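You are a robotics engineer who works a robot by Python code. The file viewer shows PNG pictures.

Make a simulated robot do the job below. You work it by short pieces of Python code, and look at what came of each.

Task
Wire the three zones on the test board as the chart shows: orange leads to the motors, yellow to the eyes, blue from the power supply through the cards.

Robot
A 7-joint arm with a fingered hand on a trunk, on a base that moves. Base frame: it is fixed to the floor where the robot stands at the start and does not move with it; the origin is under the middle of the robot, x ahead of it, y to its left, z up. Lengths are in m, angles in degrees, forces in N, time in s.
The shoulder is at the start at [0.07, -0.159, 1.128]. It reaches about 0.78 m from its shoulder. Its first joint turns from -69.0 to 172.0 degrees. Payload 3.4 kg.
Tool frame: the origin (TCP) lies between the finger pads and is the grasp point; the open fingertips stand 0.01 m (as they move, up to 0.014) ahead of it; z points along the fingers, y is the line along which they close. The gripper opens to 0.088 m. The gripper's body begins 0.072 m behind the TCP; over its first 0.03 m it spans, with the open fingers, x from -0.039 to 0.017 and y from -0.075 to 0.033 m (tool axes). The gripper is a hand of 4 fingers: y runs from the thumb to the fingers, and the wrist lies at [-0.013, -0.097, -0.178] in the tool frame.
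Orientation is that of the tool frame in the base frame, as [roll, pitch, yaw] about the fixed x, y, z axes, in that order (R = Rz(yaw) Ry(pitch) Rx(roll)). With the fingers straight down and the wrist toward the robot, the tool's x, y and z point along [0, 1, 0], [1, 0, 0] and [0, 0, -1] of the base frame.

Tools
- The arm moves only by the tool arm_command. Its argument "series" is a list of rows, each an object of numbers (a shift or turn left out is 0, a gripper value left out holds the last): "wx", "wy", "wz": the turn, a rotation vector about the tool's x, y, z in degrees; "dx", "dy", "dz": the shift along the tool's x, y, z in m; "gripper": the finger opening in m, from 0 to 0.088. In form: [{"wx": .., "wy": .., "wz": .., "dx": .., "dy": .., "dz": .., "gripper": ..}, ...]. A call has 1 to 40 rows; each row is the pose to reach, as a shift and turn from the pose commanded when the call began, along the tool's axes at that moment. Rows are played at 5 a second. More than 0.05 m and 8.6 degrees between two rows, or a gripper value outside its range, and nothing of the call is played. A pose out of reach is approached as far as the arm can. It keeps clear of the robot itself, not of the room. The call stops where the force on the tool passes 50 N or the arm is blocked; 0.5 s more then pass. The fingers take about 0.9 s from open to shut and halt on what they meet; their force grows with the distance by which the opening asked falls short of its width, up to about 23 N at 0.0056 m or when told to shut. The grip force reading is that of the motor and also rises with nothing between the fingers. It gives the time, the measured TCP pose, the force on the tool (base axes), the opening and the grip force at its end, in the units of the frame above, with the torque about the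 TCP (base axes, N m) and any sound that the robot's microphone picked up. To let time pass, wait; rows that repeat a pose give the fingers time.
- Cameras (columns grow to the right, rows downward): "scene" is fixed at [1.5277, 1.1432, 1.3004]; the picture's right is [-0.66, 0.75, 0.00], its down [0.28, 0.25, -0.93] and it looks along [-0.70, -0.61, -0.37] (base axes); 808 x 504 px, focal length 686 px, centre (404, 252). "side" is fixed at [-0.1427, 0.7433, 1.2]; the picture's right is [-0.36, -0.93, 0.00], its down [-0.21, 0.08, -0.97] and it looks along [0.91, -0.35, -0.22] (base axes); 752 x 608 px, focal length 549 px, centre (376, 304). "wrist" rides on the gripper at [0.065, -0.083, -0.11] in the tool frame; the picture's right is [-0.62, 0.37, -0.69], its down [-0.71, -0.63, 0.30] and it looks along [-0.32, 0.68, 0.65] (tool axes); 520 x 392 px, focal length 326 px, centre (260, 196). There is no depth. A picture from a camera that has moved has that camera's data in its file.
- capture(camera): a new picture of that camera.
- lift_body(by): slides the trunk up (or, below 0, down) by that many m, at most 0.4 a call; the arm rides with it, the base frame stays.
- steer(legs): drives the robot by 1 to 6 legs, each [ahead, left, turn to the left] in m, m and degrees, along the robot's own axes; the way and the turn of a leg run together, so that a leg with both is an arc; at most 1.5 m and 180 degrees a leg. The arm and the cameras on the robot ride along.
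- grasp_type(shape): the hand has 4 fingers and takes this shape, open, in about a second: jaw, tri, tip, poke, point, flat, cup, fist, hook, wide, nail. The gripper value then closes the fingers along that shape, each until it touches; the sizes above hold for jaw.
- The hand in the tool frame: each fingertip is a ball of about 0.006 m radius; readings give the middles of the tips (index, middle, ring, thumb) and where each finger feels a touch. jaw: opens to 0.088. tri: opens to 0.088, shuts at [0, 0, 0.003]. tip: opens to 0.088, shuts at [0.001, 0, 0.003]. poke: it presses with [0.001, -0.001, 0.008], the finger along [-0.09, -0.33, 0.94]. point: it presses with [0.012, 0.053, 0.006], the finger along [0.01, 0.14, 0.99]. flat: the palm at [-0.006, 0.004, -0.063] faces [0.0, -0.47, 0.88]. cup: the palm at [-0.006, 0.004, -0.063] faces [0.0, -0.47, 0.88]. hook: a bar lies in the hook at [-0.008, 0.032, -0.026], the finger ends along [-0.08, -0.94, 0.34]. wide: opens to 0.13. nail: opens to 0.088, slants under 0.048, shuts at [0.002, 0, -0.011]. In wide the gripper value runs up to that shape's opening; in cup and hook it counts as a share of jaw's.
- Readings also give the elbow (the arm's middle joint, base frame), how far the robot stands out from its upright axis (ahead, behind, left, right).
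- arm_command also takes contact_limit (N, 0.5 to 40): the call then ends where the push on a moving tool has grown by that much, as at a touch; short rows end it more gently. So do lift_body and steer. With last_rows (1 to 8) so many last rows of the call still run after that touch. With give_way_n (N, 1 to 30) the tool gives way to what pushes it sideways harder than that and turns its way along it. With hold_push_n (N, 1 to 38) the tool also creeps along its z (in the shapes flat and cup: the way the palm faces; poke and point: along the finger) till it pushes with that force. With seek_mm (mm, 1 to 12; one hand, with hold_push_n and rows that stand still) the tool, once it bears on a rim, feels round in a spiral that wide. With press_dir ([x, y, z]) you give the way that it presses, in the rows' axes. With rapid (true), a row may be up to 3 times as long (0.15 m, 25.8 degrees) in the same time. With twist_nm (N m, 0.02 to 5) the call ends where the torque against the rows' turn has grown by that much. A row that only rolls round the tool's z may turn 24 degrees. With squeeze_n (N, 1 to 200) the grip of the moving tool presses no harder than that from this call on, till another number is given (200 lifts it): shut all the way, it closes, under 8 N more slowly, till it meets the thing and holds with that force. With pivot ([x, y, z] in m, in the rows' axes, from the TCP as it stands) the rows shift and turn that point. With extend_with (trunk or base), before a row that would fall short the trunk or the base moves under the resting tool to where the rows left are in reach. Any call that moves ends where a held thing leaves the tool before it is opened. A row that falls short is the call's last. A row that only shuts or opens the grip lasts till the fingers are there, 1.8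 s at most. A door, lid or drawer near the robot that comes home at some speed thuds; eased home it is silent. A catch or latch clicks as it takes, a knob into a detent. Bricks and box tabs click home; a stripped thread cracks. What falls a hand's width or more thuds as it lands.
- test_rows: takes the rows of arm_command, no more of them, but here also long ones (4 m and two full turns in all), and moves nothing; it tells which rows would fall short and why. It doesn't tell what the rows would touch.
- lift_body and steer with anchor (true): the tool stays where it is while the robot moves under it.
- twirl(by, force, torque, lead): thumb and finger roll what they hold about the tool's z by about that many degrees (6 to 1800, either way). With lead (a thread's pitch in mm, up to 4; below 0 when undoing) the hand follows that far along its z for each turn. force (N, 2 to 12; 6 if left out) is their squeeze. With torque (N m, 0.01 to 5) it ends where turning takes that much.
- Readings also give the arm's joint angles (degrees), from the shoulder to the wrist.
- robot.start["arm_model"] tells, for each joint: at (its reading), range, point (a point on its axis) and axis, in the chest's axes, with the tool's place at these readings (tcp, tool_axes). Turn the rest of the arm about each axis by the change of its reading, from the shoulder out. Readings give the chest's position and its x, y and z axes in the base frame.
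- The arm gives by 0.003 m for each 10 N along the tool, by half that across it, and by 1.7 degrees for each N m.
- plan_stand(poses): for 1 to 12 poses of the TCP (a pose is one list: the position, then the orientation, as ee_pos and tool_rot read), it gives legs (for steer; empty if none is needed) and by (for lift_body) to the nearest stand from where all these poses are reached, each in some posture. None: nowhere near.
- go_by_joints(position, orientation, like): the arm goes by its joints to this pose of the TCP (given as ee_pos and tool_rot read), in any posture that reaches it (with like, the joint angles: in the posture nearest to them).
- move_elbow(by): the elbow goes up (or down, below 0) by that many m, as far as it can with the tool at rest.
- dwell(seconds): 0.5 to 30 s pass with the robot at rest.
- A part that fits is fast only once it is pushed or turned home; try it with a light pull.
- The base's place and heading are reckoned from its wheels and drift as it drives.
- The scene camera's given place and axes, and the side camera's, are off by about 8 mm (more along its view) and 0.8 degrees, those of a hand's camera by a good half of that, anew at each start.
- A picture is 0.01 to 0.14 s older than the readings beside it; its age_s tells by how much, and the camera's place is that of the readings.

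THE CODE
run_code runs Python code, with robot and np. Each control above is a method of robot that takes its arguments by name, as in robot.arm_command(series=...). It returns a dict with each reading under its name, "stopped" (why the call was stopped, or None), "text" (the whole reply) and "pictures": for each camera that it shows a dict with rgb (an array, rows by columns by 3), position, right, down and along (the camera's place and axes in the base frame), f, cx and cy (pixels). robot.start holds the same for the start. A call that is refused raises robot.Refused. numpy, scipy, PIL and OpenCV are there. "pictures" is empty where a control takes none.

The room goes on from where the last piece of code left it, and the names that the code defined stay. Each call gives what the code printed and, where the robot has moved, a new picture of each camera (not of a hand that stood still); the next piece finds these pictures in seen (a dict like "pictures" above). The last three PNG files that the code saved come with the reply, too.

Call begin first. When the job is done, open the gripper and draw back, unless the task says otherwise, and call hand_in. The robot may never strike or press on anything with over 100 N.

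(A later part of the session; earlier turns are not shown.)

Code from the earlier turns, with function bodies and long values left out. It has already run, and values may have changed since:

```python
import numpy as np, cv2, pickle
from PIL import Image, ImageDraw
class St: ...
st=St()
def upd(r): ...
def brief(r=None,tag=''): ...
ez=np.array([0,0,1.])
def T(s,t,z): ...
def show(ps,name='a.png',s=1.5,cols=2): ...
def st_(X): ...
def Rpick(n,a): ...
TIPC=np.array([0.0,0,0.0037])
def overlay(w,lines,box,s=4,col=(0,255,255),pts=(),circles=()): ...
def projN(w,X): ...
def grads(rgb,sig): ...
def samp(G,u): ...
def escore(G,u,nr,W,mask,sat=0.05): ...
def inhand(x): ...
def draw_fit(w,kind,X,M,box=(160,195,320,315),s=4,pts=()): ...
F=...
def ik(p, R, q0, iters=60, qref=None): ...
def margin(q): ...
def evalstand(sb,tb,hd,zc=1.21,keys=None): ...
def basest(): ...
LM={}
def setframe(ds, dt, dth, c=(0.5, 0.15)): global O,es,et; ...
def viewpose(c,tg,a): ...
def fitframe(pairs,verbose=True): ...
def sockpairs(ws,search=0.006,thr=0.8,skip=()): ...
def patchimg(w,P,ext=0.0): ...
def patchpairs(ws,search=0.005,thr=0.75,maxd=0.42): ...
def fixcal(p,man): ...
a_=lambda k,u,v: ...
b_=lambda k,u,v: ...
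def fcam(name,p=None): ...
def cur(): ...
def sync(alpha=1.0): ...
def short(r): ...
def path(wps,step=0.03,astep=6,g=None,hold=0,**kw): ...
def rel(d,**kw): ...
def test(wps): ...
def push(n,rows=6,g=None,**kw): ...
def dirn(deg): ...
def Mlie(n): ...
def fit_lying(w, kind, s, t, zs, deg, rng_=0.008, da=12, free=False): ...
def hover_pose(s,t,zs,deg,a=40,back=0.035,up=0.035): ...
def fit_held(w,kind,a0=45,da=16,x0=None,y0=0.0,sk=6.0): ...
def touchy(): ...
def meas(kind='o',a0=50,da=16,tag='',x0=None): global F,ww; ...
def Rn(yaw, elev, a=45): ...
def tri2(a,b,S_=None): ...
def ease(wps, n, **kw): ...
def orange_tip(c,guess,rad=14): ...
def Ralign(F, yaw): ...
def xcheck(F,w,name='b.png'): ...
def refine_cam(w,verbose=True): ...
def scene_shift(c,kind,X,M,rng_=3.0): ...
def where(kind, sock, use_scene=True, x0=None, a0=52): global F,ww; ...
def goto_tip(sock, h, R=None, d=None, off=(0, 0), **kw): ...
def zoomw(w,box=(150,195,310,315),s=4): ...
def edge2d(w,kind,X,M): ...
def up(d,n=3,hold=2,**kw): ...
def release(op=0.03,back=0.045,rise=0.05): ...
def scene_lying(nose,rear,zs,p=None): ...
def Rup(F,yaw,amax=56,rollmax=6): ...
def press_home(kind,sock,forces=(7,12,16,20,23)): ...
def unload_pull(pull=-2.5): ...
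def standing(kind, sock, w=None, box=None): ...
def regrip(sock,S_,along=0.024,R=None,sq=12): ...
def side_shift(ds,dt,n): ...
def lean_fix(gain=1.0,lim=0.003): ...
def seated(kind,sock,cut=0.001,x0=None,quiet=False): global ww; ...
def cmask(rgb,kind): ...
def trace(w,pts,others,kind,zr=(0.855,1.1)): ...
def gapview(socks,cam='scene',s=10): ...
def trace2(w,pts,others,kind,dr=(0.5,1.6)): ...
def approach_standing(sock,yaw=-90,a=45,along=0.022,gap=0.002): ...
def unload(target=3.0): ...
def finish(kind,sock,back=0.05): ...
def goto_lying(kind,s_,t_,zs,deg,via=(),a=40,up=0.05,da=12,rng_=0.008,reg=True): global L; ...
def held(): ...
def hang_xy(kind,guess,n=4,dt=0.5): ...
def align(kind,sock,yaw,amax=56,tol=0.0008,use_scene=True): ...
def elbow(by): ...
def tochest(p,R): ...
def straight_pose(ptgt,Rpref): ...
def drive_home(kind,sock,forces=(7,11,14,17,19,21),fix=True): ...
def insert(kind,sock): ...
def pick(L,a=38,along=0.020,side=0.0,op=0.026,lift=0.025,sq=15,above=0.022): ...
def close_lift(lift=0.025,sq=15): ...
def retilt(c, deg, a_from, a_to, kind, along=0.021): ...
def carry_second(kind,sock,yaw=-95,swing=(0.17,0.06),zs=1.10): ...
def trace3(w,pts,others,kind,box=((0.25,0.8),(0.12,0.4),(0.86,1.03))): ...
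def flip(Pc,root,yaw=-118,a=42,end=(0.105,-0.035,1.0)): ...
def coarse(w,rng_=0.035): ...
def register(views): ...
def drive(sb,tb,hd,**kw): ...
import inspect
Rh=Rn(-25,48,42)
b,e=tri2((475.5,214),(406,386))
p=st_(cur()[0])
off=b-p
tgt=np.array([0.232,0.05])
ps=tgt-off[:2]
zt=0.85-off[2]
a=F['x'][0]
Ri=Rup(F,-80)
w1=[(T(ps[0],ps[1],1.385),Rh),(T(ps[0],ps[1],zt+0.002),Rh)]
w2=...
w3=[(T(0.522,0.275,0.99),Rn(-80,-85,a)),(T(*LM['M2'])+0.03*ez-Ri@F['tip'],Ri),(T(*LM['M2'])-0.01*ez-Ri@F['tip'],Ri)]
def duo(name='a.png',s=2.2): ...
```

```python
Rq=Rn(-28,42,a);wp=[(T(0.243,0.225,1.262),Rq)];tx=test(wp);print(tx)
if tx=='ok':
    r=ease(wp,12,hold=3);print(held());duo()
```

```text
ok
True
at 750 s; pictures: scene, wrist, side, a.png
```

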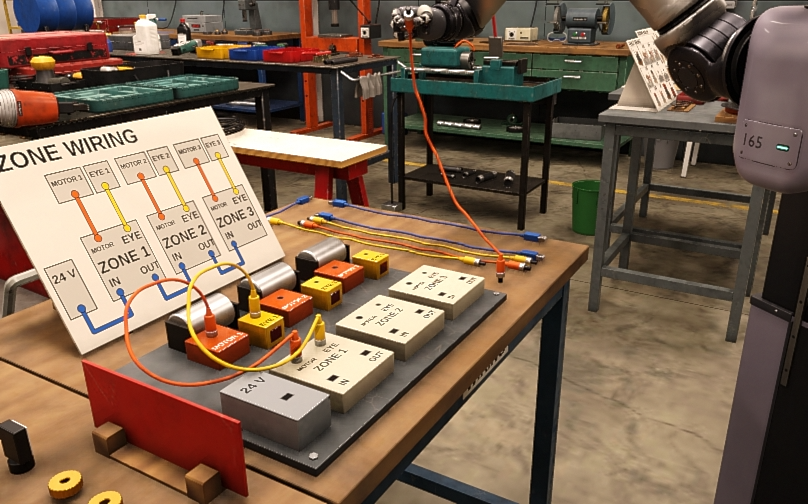

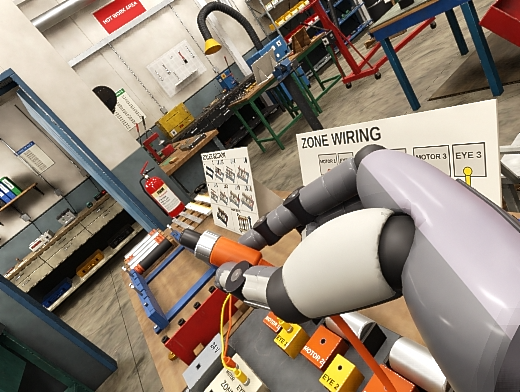

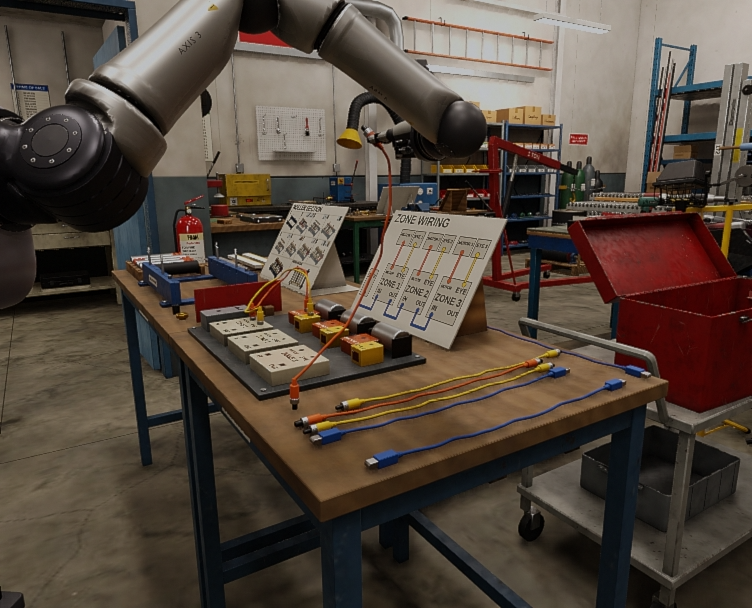

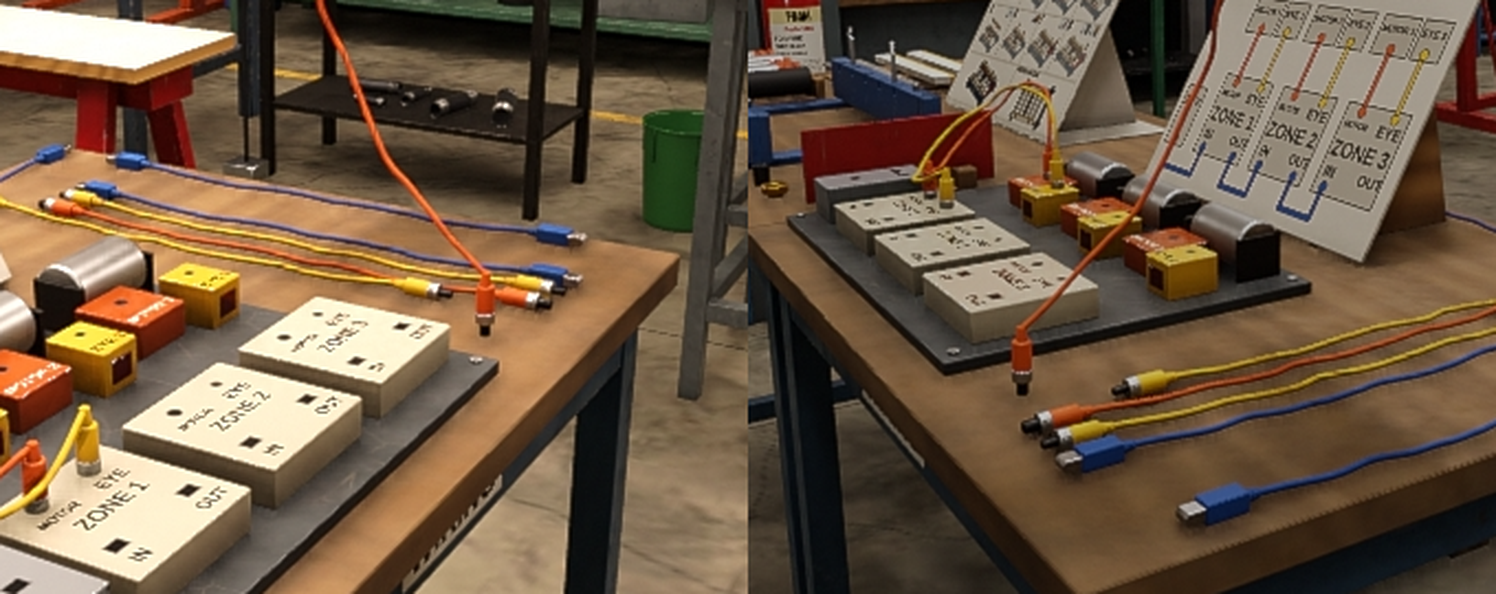

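```python
wp=[(T(0.243,0.285,1.245),Rq)];tx=test(wp);print(tx)
if tx=='ok':
    r=ease(wp,12,hold=3);print(held());duo()
```

```text
ok
True
at 753 s; pictures: scene, wrist, side, a.png
```

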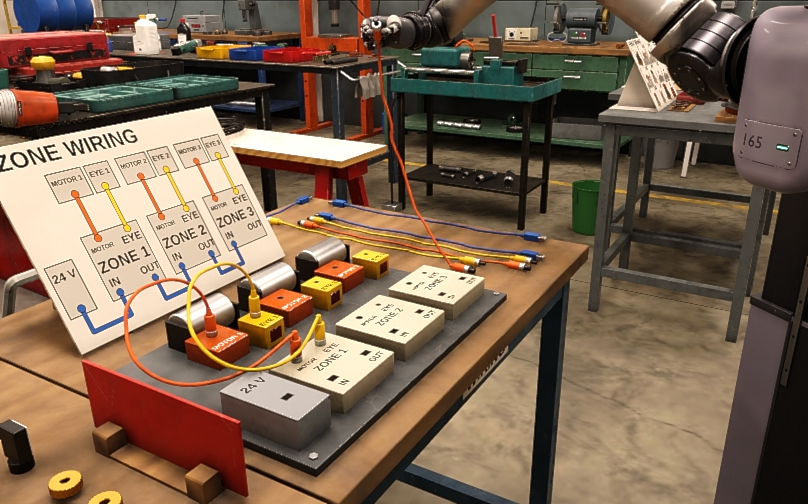

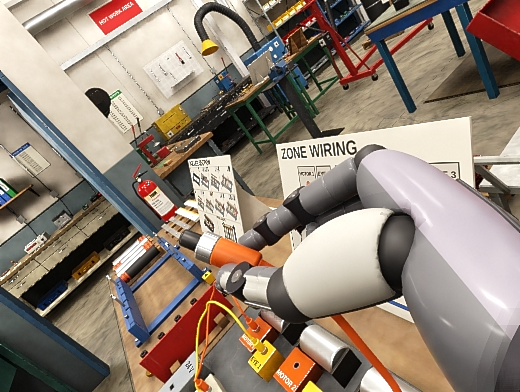

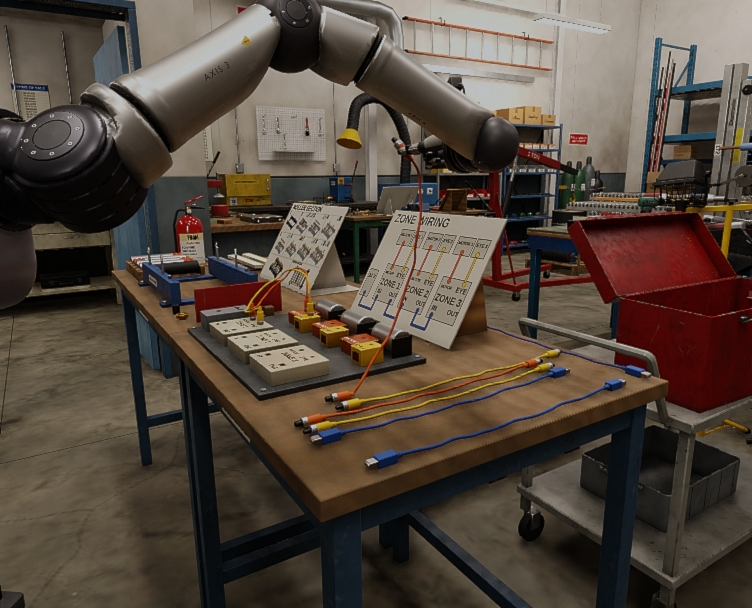

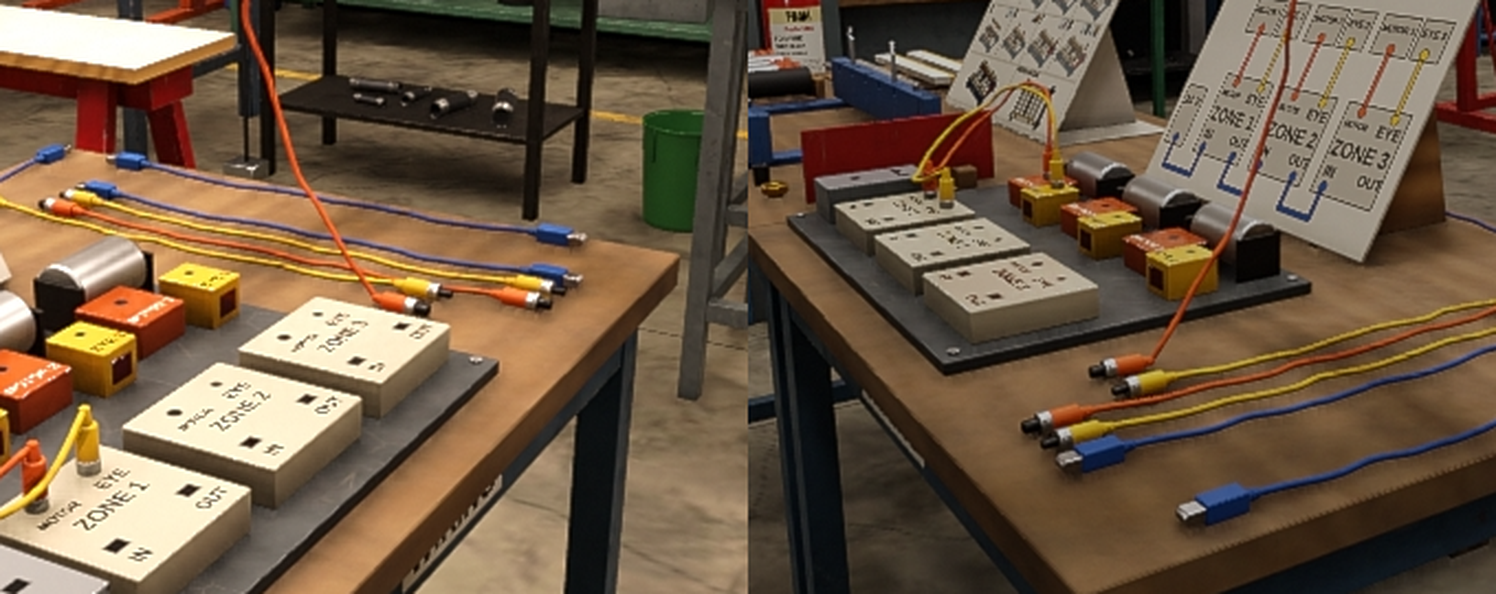

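```python
w2=[(T(0.33,0.25,1.20),Rn(-35,25,a)),(T(0.42,0.24,1.15),Rn(-46,-2,a)),(T(0.48,0.25,1.09),Rn(-60,-35,a)),(T(0.51,0.26,1.05),Rn(-70,-60,a))]
tx=test(w2+w3);print(tx)
if tx=='ok':
    r=ease(w2,32,hold=2);print(held());elbow(0.25);sync();brief();duo()
```

```text
ok
True
elbow [0.7059, 0.7174, 1.3455] [122, 0, -25, 66, 58, -27, -75] 
 p [0.9801, 0.4699, 1.0493] [-179.8, 16.0, 84.0] F [-1.2, -0.6, -0.3] w 0.0041 7.2 q [122, 1, -26, 67, 58, -28, -75]  {'touch': [[0.0008, 0.0057, 0.0041], None, None, [0.0009, -0.0076, 0.003]], 'out of reach, approached as far as the arm can': 'row 1'}
at 762 s; pictures: scene, wrist, side, a.png
```

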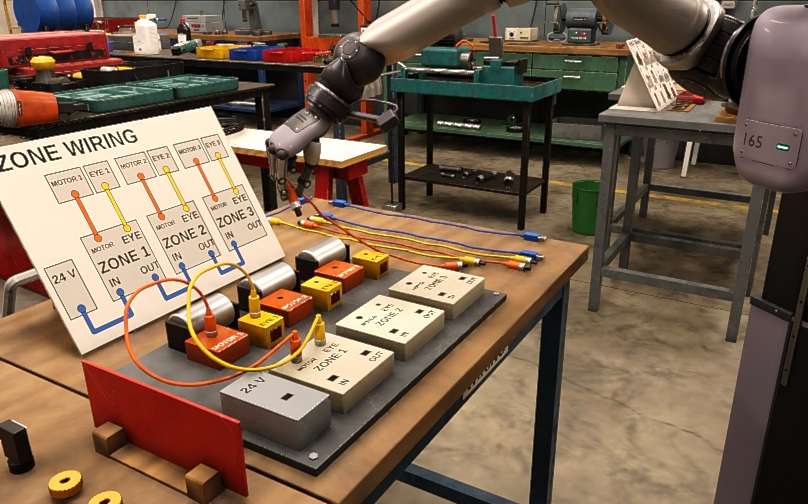

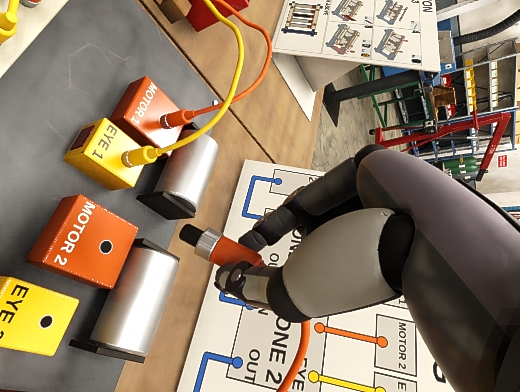

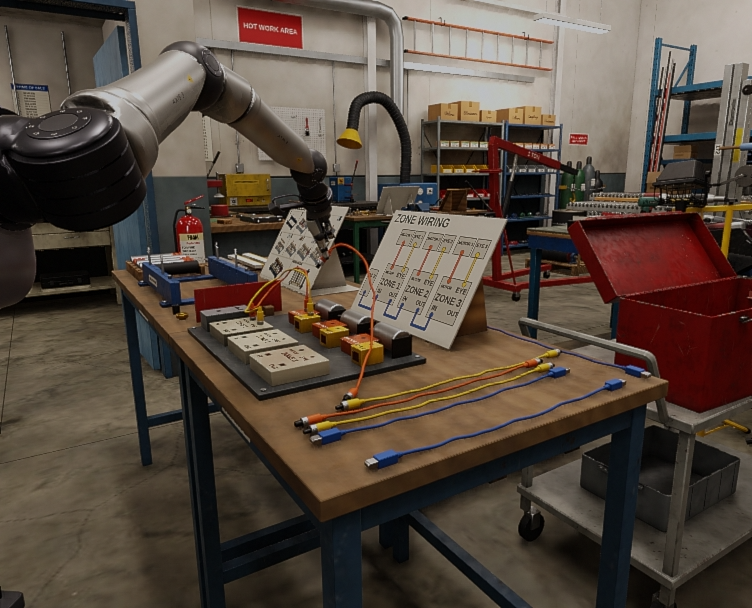

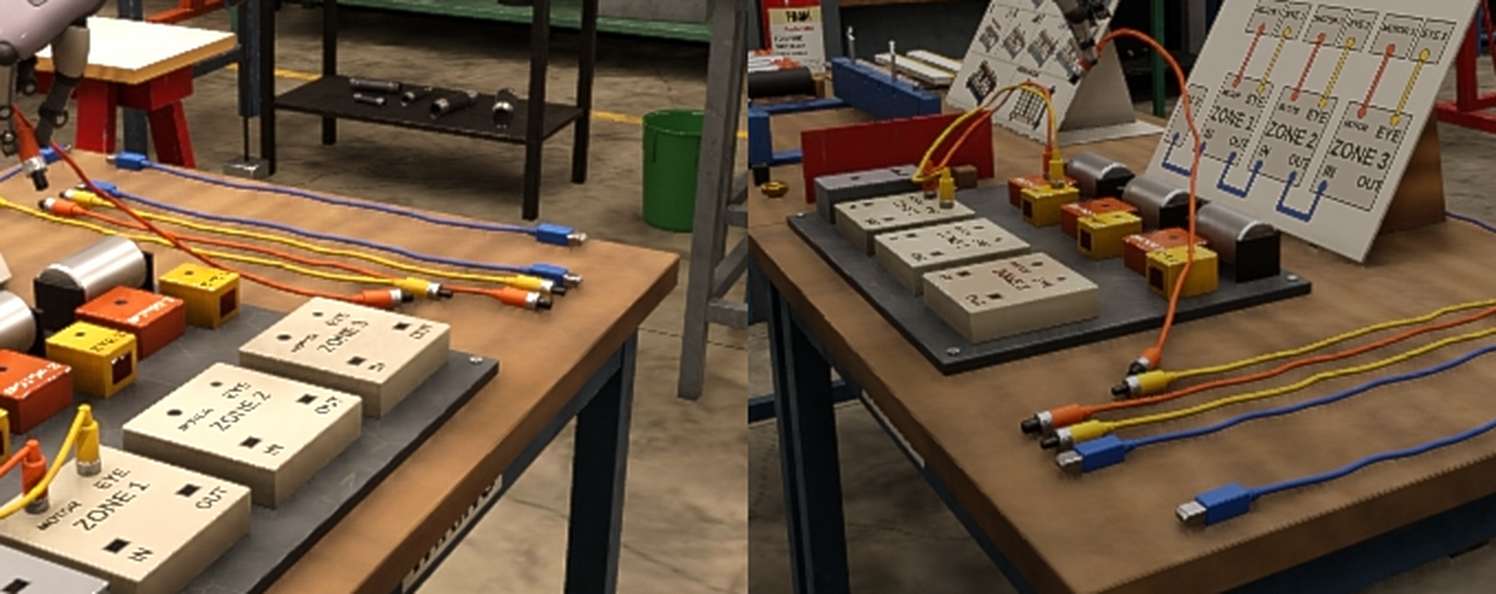

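```python
meas('o',x0=F['x'],a0=F['x'][0]);a=F['x'][0];Ri=Rup(F,-80)
w3=[(T(0.522,0.27,0.99),Rn(-80,-85,a)),(T(*LM['M2'])+0.03*ez-Ri@F['tip'],Ri)]
tx=test(w3+[(T(*LM['M2'])-0.012*ez-Ri@F['tip'],Ri)]);print(tx)
if tx=='ok':
    r=ease(w3,18,hold=3);brief();where('o','M2',x0=F['x'],a0=F['x'][0]);show([st.im],s=1)
```

```text
[59.7  0.6 -1.  21.7 -2.  -0.9] 107 tip [0.5167 0.2409 1.0223] n s,t,z [ 0.222 -0.655 -0.723]
ok
 p [0.9995, 0.458, 0.9545] [178.8, 56.1, 92.6] F [-0.9, 0.3, 0.4] w 0.0042 7.3 q [109, 12, 5, 72, 28, 31, -95]  {'mean force': [-0.2, -0.28, 0.0], 'touch': [[0.0008, 0.0058, 0.0029], None, None, [-0.0005, -0.0082, 0.0026]]}
 reg ['bM1', 'bE1', 'M2', 'E2'] shift [-0.5 -0.3  0.2] rms 0.42
 scene shift [-1.8 -0.4] q 1.67
 fit [58.8  2.3 -0.6 21.2 -1.6 -1.1] 117 | tip-socket mm [-1.7 -1.7 30.9] -> [-1.1 -0.2 30.6] | lean s,t [-0.9 -3.1] | cam z 0.962
at 766 s; pictures: scene, wrist, side, a.png
```

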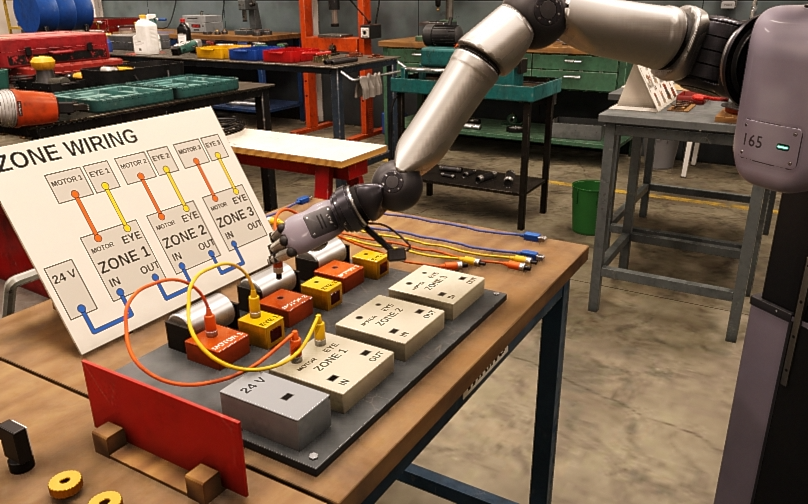

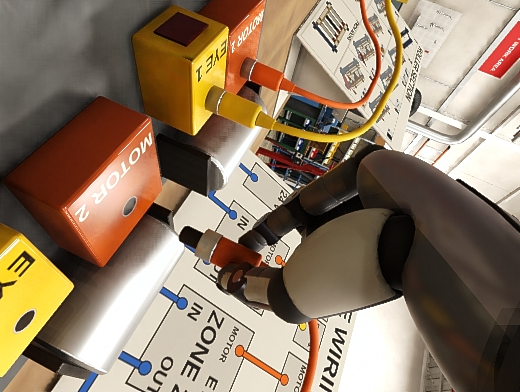

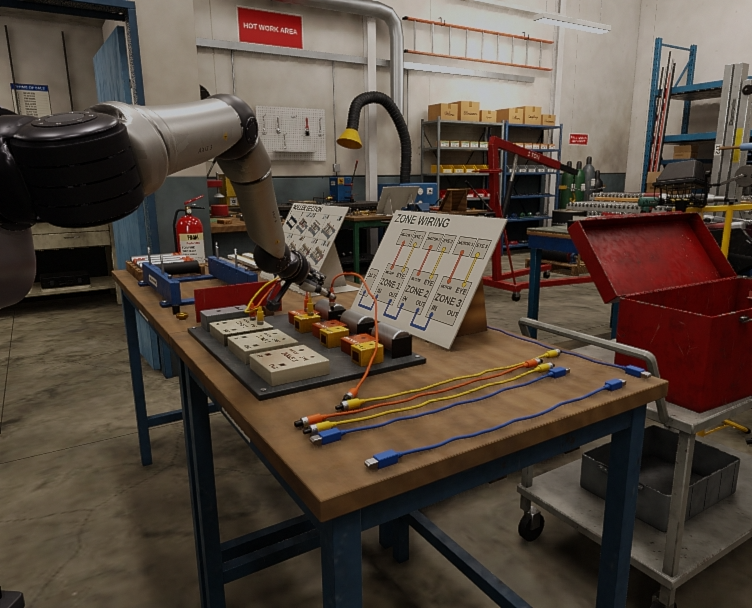

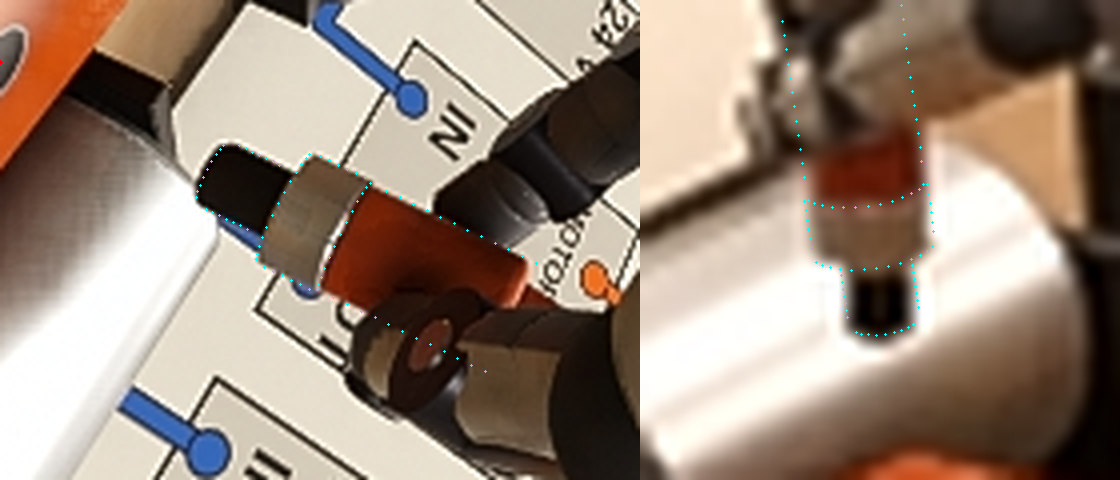

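```python
ok=align('o','M2',-80,amax=57);print(ok)
```

```text
reg ['bM1', 'bE1', 'M2', 'E2'] shift [-0.  -0.3  0.3] rms 0.33
 scene shift [-1.6 -0.2] q 1.24
 fit [59.7  1.8 -0.4 21.1 -1.8 -1.2] 98 | tip-socket mm [-0.7 -1.1  8.1] -> [-0.1  0.2  7.8] | lean s,t [ 1.  -2.7] | cam z 0.935
 reg ['bM1', 'bE1', 'M2', 'E2'] shift [-0.6 -0.6  0.1] rms 0.28
 scene shift [-1.6 -0.5] q 1.12
 fit [60.4  1.5  0.5 21.5 -1.9 -1.2] 106 | tip-socket mm [ 0.3 -1.1  4.9] -> [0.8 0.3 4.7] | lean s,t [ 1.4 -3.2] | cam z 0.932
 reg ['bM1', 'bE1', 'M2', 'E2'] shift [-0.5 -0.4  0.2] rms 0.27
 scene shift [-1.6 -0.2] q 1.16
 fit [60.3  0.2 -0.  21.7 -1.7 -0.9] 107 | tip-socket mm [ 0.5 -1.4  5.3] -> [ 1.  -0.1  5.1] | lean s,t [ 2.7 -3. ] | cam z 0.933
 reg ['bM1', 'bE1', 'M2', 'E2'] shift [-0.2  0.2  0.2] rms 0.33
 scene shift [-2.4 -0.7] q 1.08
 fit [60.8  1.3  0.2 21.5 -1.5 -1.3] 106 | tip-socket mm [-1.2 -2.1  5.6] -> [-0.5 -0.1  5.2] | lean s,t [ 1.7 -3.6] | cam z 0.933
True
at 771 s; pictures: scene, wrist, side, a.png
```

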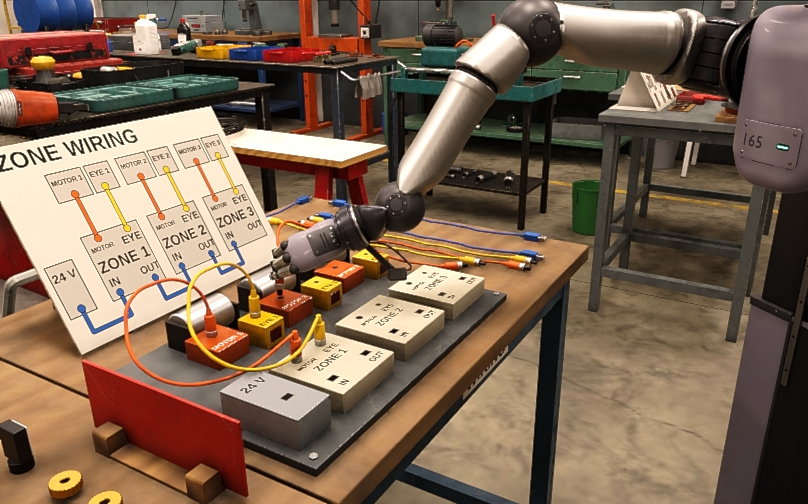

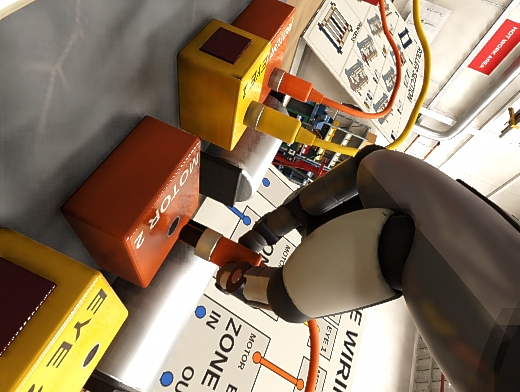

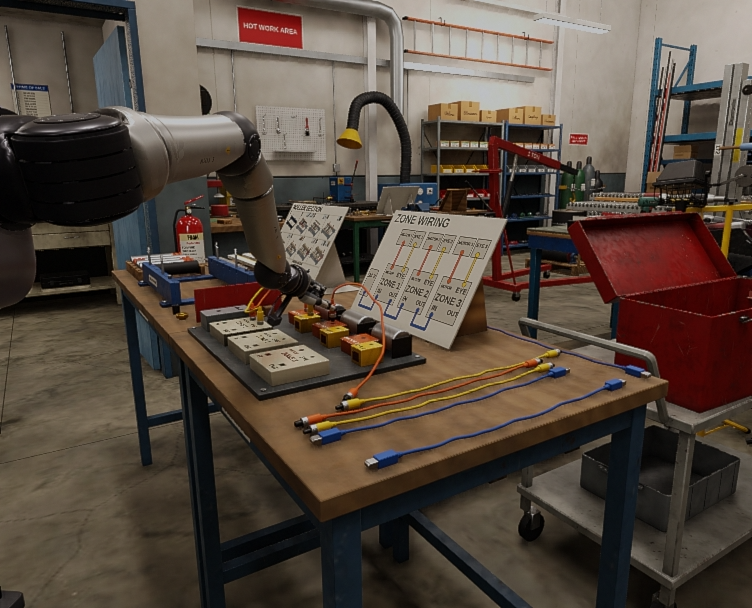

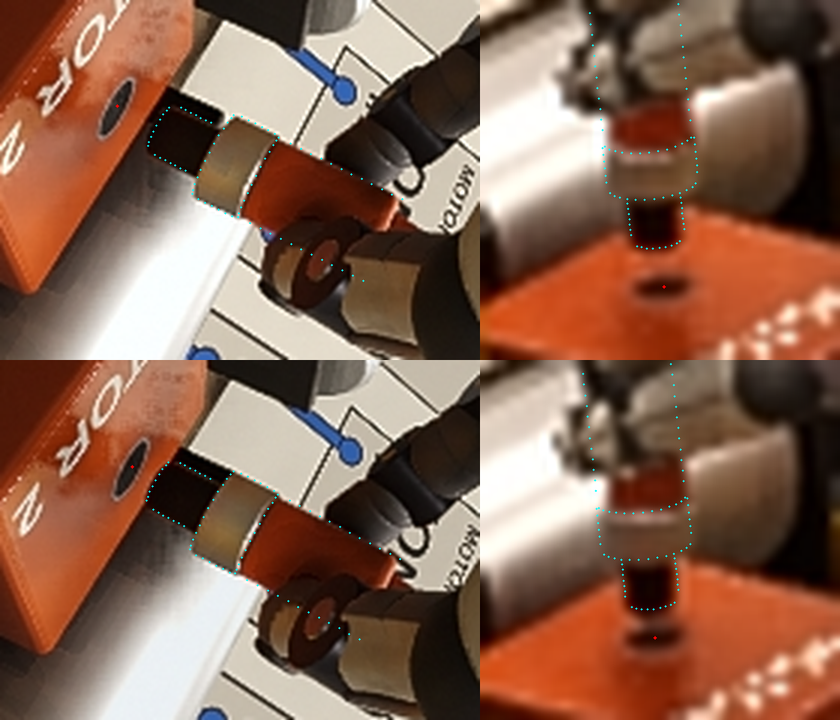

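```python
ok=insert('o','M2');print(ok)
```

```text
3.5 N [0.19, -0.08, 1.96] 
   fit [58.3  1.  -0.1 21.  -2.7  0.1] 78 | gap 7.3 off [-0.2  0. ] | lean [ 1.6 -1. ]
7 N shift [ 0.7 -0.4] F [ 0.4 -0.3  5. ]  
   fit [56.1  1.   1.4 19.9 -1.6 -0.7] 74 | gap 5.8 off [0.  0.2] | lean [1.1 1.3]
11 N shift [0.4 0.5] F [ 0.  -0.5  9.6]  
   fit [56.   5.4  0.3 19.4 -2.   0.1] 66 | gap 4.2 off [-0.3  0.3] | lean [-3.1  1. ]
14 N shift [-1.1  0.3] F [ 0.3  0.5 11.3] snap 
no landmarks
   fit [59.3  3.6 -0.7 19.5 -2.1  0. ] 63 | gap -1.7 off [-0.3  0.1] | lean [-0.6 -2. ]
 standing M2 lean [2.7 4.9] gap mm 1.0 [-0.1 -0.3] 65
True
at 790 s; pictures: scene, wrist, side, a.png
```

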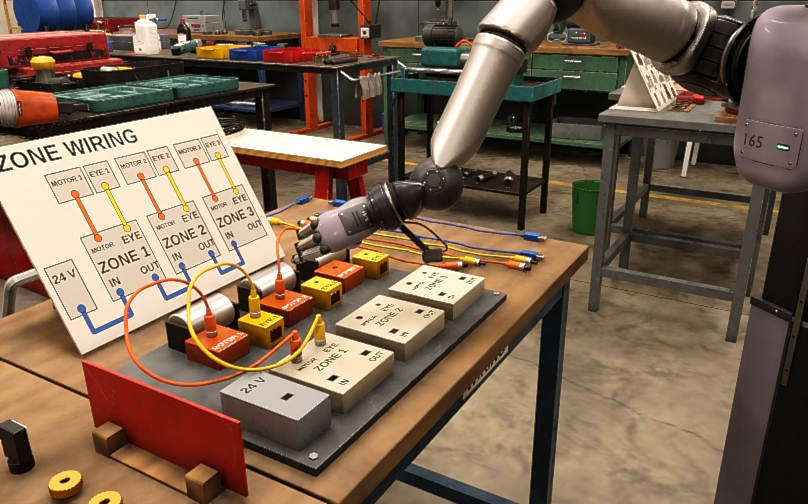

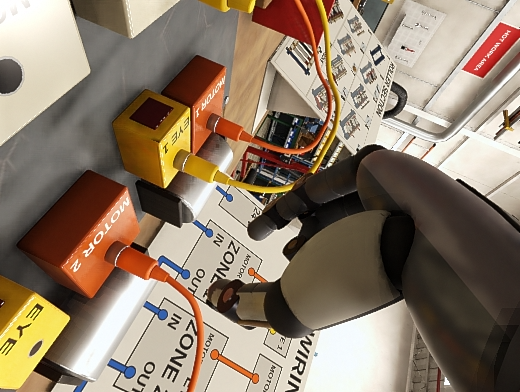

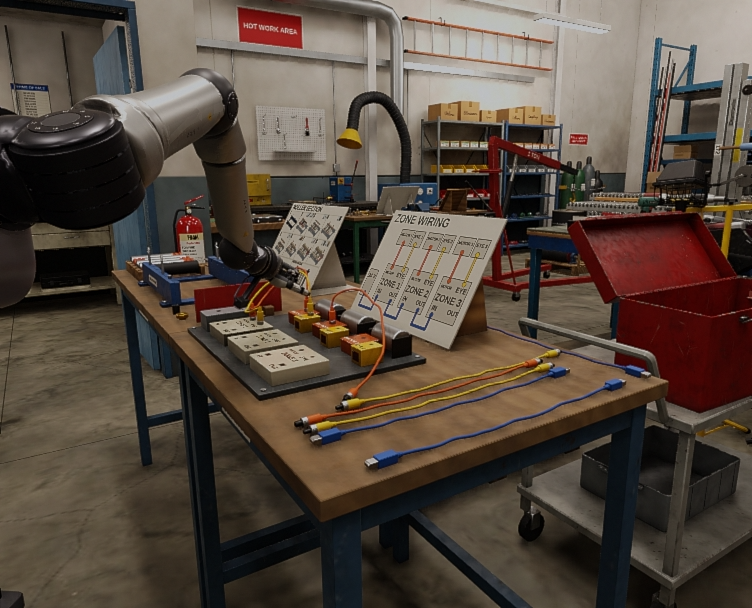

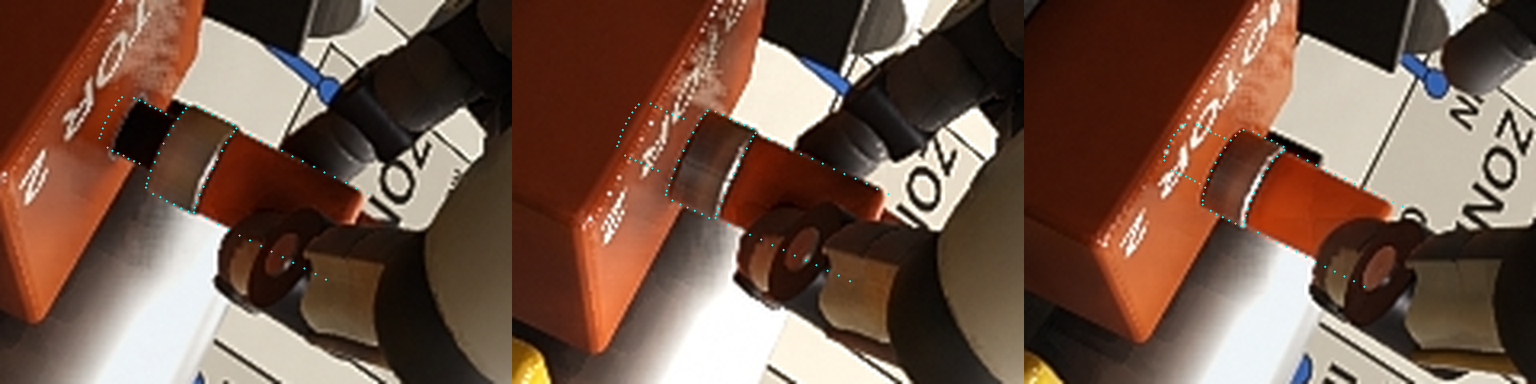

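```python
im=standing('o','M2');g=gapview(['M1','E1','M2','cM1','cE1'],s=6)
Image.fromarray(im).save('a.png');Image.fromarray(g).save('b.png')
c=fcam('scene');d=fcam('side')
Image.fromarray(np.hstack([overlay(c,[],(420,240,510,290),8),overlay(d,[],(310,375,400,425),8)])).save('c.png')
```

```text
standing M2 lean [1.3 3.1] gap mm 1.0 [-0.5 -0.5] 66
at 790 s; pictures: a.png, b.png, c.png
```

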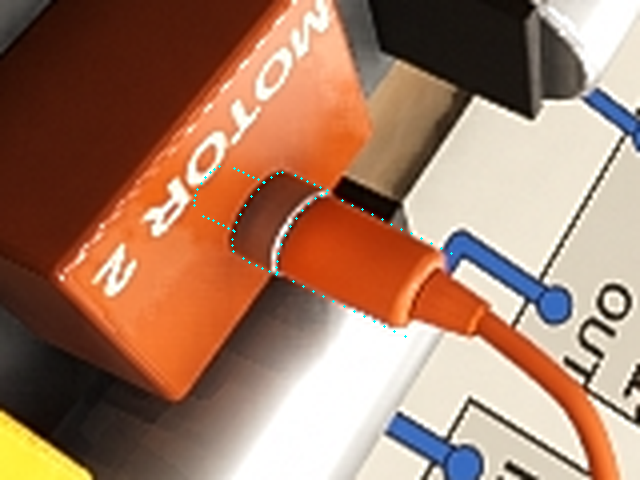

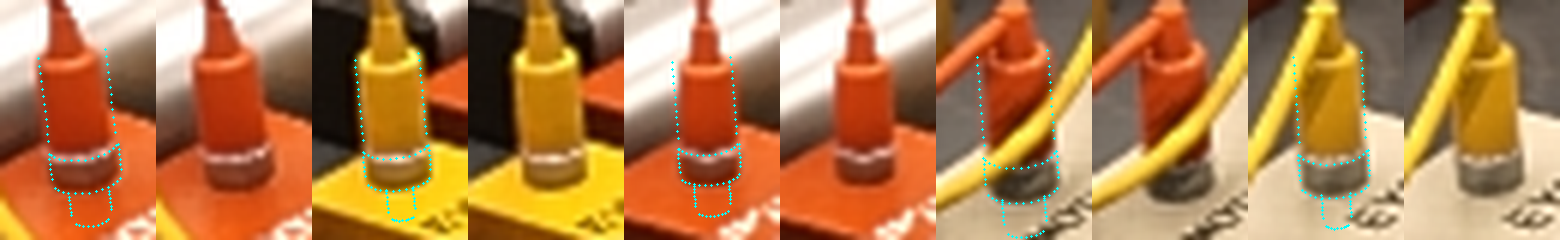

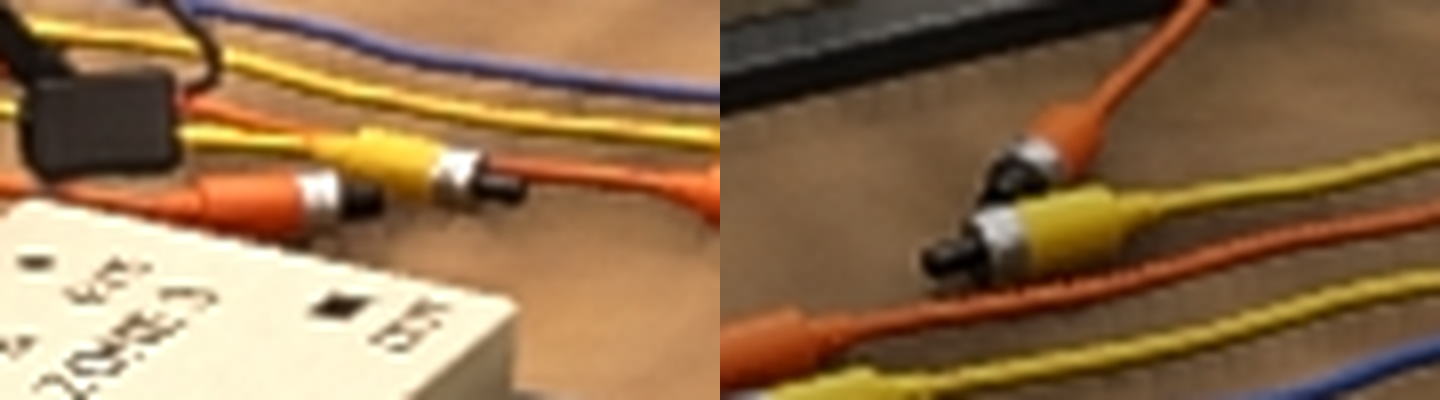

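```python
s_,t_,dg=scene_lying((467.8,265.2),(445,265.8),0.85,c);print(s_,t_,dg)
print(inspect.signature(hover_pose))
via=[(T(0.40,0.14,1.07),Rn(-85,-60,45)),(T(0.28,0.14,1.03),Rn(-110,-20,45))]
for d_ in(-120,-130,-140,-150):
  for a_ in (40,48):
    R=Rpick(dirn(d_),a_);cc=T(s_,t_,0.857)
    print(d_,a_,test(via+[hover_pose(s_,t_,0.85,d_,a=a_,up=0.05,back=0.04),(cc-R@TIPC,R)])[:200])
```

```text
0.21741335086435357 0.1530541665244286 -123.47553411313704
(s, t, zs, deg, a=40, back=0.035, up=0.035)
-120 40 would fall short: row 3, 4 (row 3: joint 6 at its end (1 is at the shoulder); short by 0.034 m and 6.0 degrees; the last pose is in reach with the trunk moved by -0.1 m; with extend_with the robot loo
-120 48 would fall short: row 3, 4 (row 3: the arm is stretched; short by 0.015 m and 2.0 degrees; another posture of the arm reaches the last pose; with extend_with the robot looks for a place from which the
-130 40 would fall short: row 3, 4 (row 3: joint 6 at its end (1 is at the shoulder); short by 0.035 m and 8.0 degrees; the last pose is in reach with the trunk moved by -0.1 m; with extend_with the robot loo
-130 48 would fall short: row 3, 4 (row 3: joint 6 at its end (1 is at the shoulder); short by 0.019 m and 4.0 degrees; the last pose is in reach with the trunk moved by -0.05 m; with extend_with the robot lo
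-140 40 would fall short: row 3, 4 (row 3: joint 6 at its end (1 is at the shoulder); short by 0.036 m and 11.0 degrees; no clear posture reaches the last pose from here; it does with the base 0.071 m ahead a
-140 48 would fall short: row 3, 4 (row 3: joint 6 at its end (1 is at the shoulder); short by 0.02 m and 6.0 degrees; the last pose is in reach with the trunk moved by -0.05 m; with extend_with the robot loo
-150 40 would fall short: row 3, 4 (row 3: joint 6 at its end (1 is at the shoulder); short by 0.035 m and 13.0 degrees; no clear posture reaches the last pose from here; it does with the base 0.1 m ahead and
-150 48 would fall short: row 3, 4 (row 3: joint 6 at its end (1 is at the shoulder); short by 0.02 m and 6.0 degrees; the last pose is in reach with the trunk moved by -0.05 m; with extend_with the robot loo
at 790 s; pictures: scene, wrist, side
```

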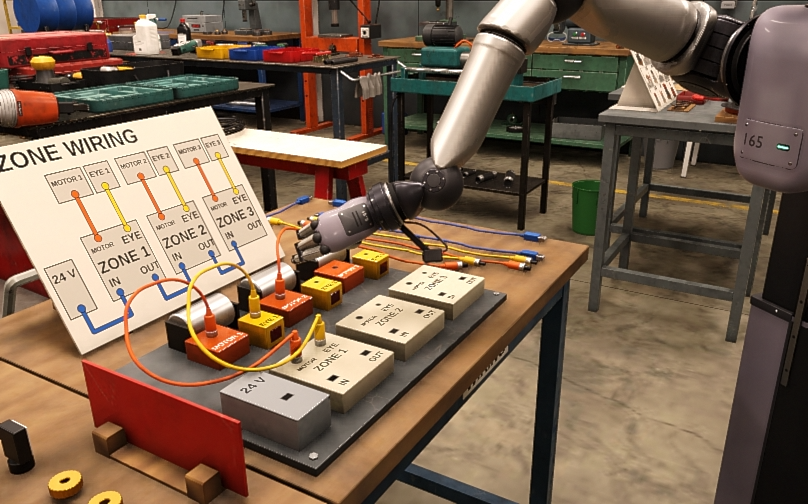

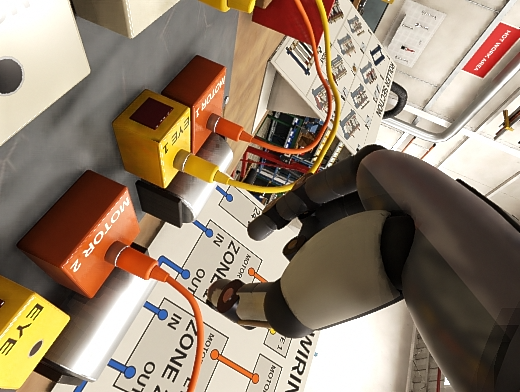

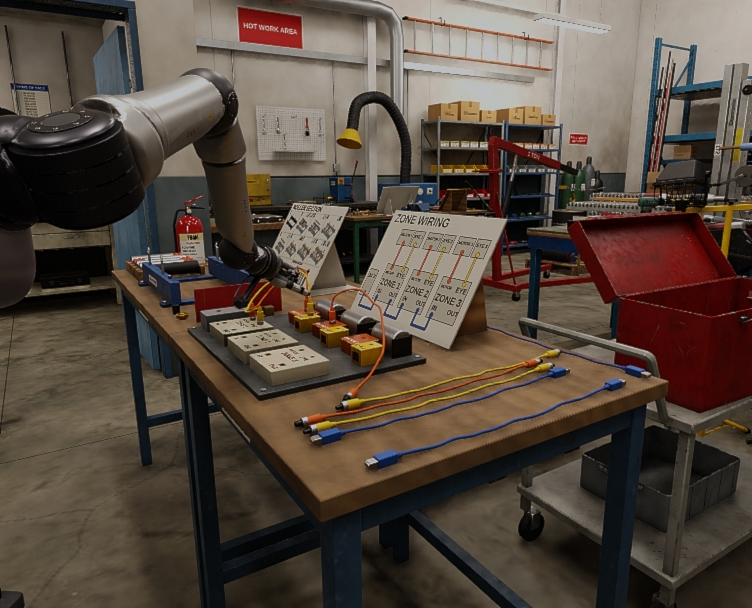

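```python
wps=[(T(0.45,0.14,1.06),Rn(-85,-70,45)),(T(0.30,0.12,1.13),Rn(-105,-25,45))];tx=test(wps);print(tx)
if tx=='ok':
    path(wps,hold=1);r=upd(robot.lift_body(by=-0.1));sync();brief();print(st_(cur()[0]),r['elbow'])
    for d_ in(-115,-125,-135):
      for a_ in (40,45):
        R=Rpick(dirn(d_),a_);cc=T(s_,t_,0.857)
        print(d_,a_,test([hover_pose(s_,t_,0.85,d_,a=a_,up=0.05,back=0.04),(cc-R@TIPC,R)])[:260])
```

```text
ok
 p [0.7392, 0.5568, 1.0288] [179.7, -19.9, 119.1] F [0.1, -0.2, 0.2] w 0.0278 0.0 q [160, 30, -26, 92, 24, -72, -90]  
[0.2974 0.1193 1.0288] [0.5208, 0.6492, 1.3319]
-115 40 would fall short: row 1 (row 1: joint 6 at its end (1 is at the shoulder); short by 0.015 m and 3.0 degrees; another posture of the arm reaches the last pose; with extend_with the robot looks for a place from which the rows are in reach)

-115 45 ok
-125 40 would fall short: row 1, 2 (row 1: joint 6 at its end (1 is at the shoulder); short by 0.024 m and 6.0 degrees; another posture of the arm reaches the last pose; with extend_with the robot looks for a place from which the rows are in reach)

-125 45 would fall short: row 1 (row 1: joint 6 at its end (1 is at the shoulder); short by 0.011 m and 2.0 degrees; another posture of the arm reaches the last pose; with extend_with the robot looks for a place from which the rows are in reach)

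-135 40 would fall short: row 1, 2 (row 1: joint 6 at its end (1 is at the shoulder); short by 0.028 m and 8.0 degrees; no clear posture reaches the last pose from here; it does with the base 0.1 m ahead and 0.0 to the left; it does with the tool turned by [-8.0, -13.
-135 45 would fall short: row 1 (row 1: joint 6 at its end (1 is at the shoulder); short by 0.017 m and 5.0 degrees; another posture of the arm reaches the last pose; with extend_with the robot looks for a place from which the rows are in reach)
at 796 s; pictures: scene, wrist, side
```

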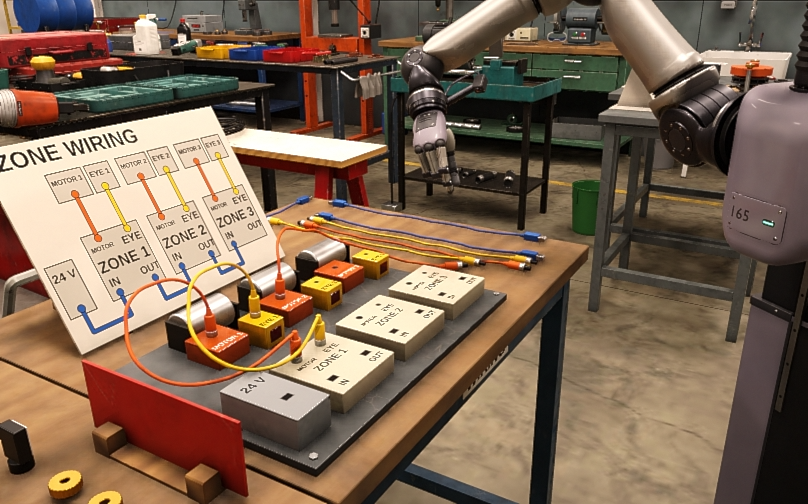

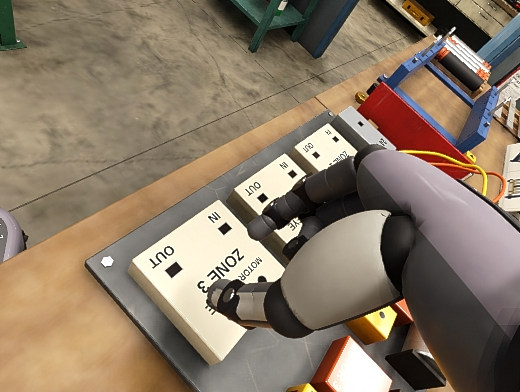

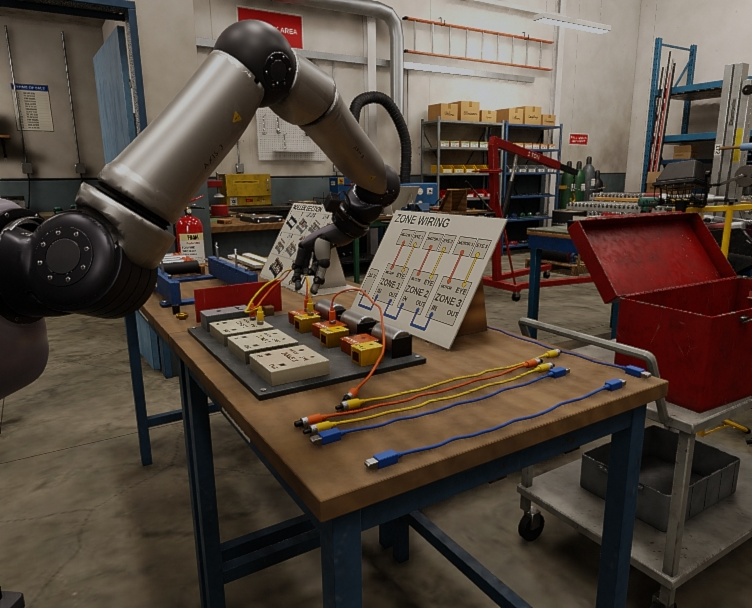

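```python
L=goto_lying('o',s_,t_,0.85,-123,via=[(T(0.26,0.15,0.99),Rn(-115,-10,45))],a=50,da=16,rng_=0.012)
if L: show([L['im']],s=1);print(st_(L['X']),L['score']);brief()
```

```text
reg ['tE3', 'tZ3', 'tI3', 'tO3', 'IN3', 'OUT3'] shift [ 0.7 -0.7 -0. ] rms 0.19
lying [ 218.2  154.2 -129.3    1.6    0.    -0. ] score 86
[0.2081 0.1418 0.8576] 85.95904415419086
 p [0.6991, 0.475, 0.9099] [-179.9, -40.0, 136.4] F [0.6, -0.1, 0.4] w 0.0278 0.1 q [101, 42, -4, 32, 21, -112, -96]  {'mean force': [0.08, -0.45, -0.16]}
at 799 s; pictures: scene, wrist, side, a.png
```

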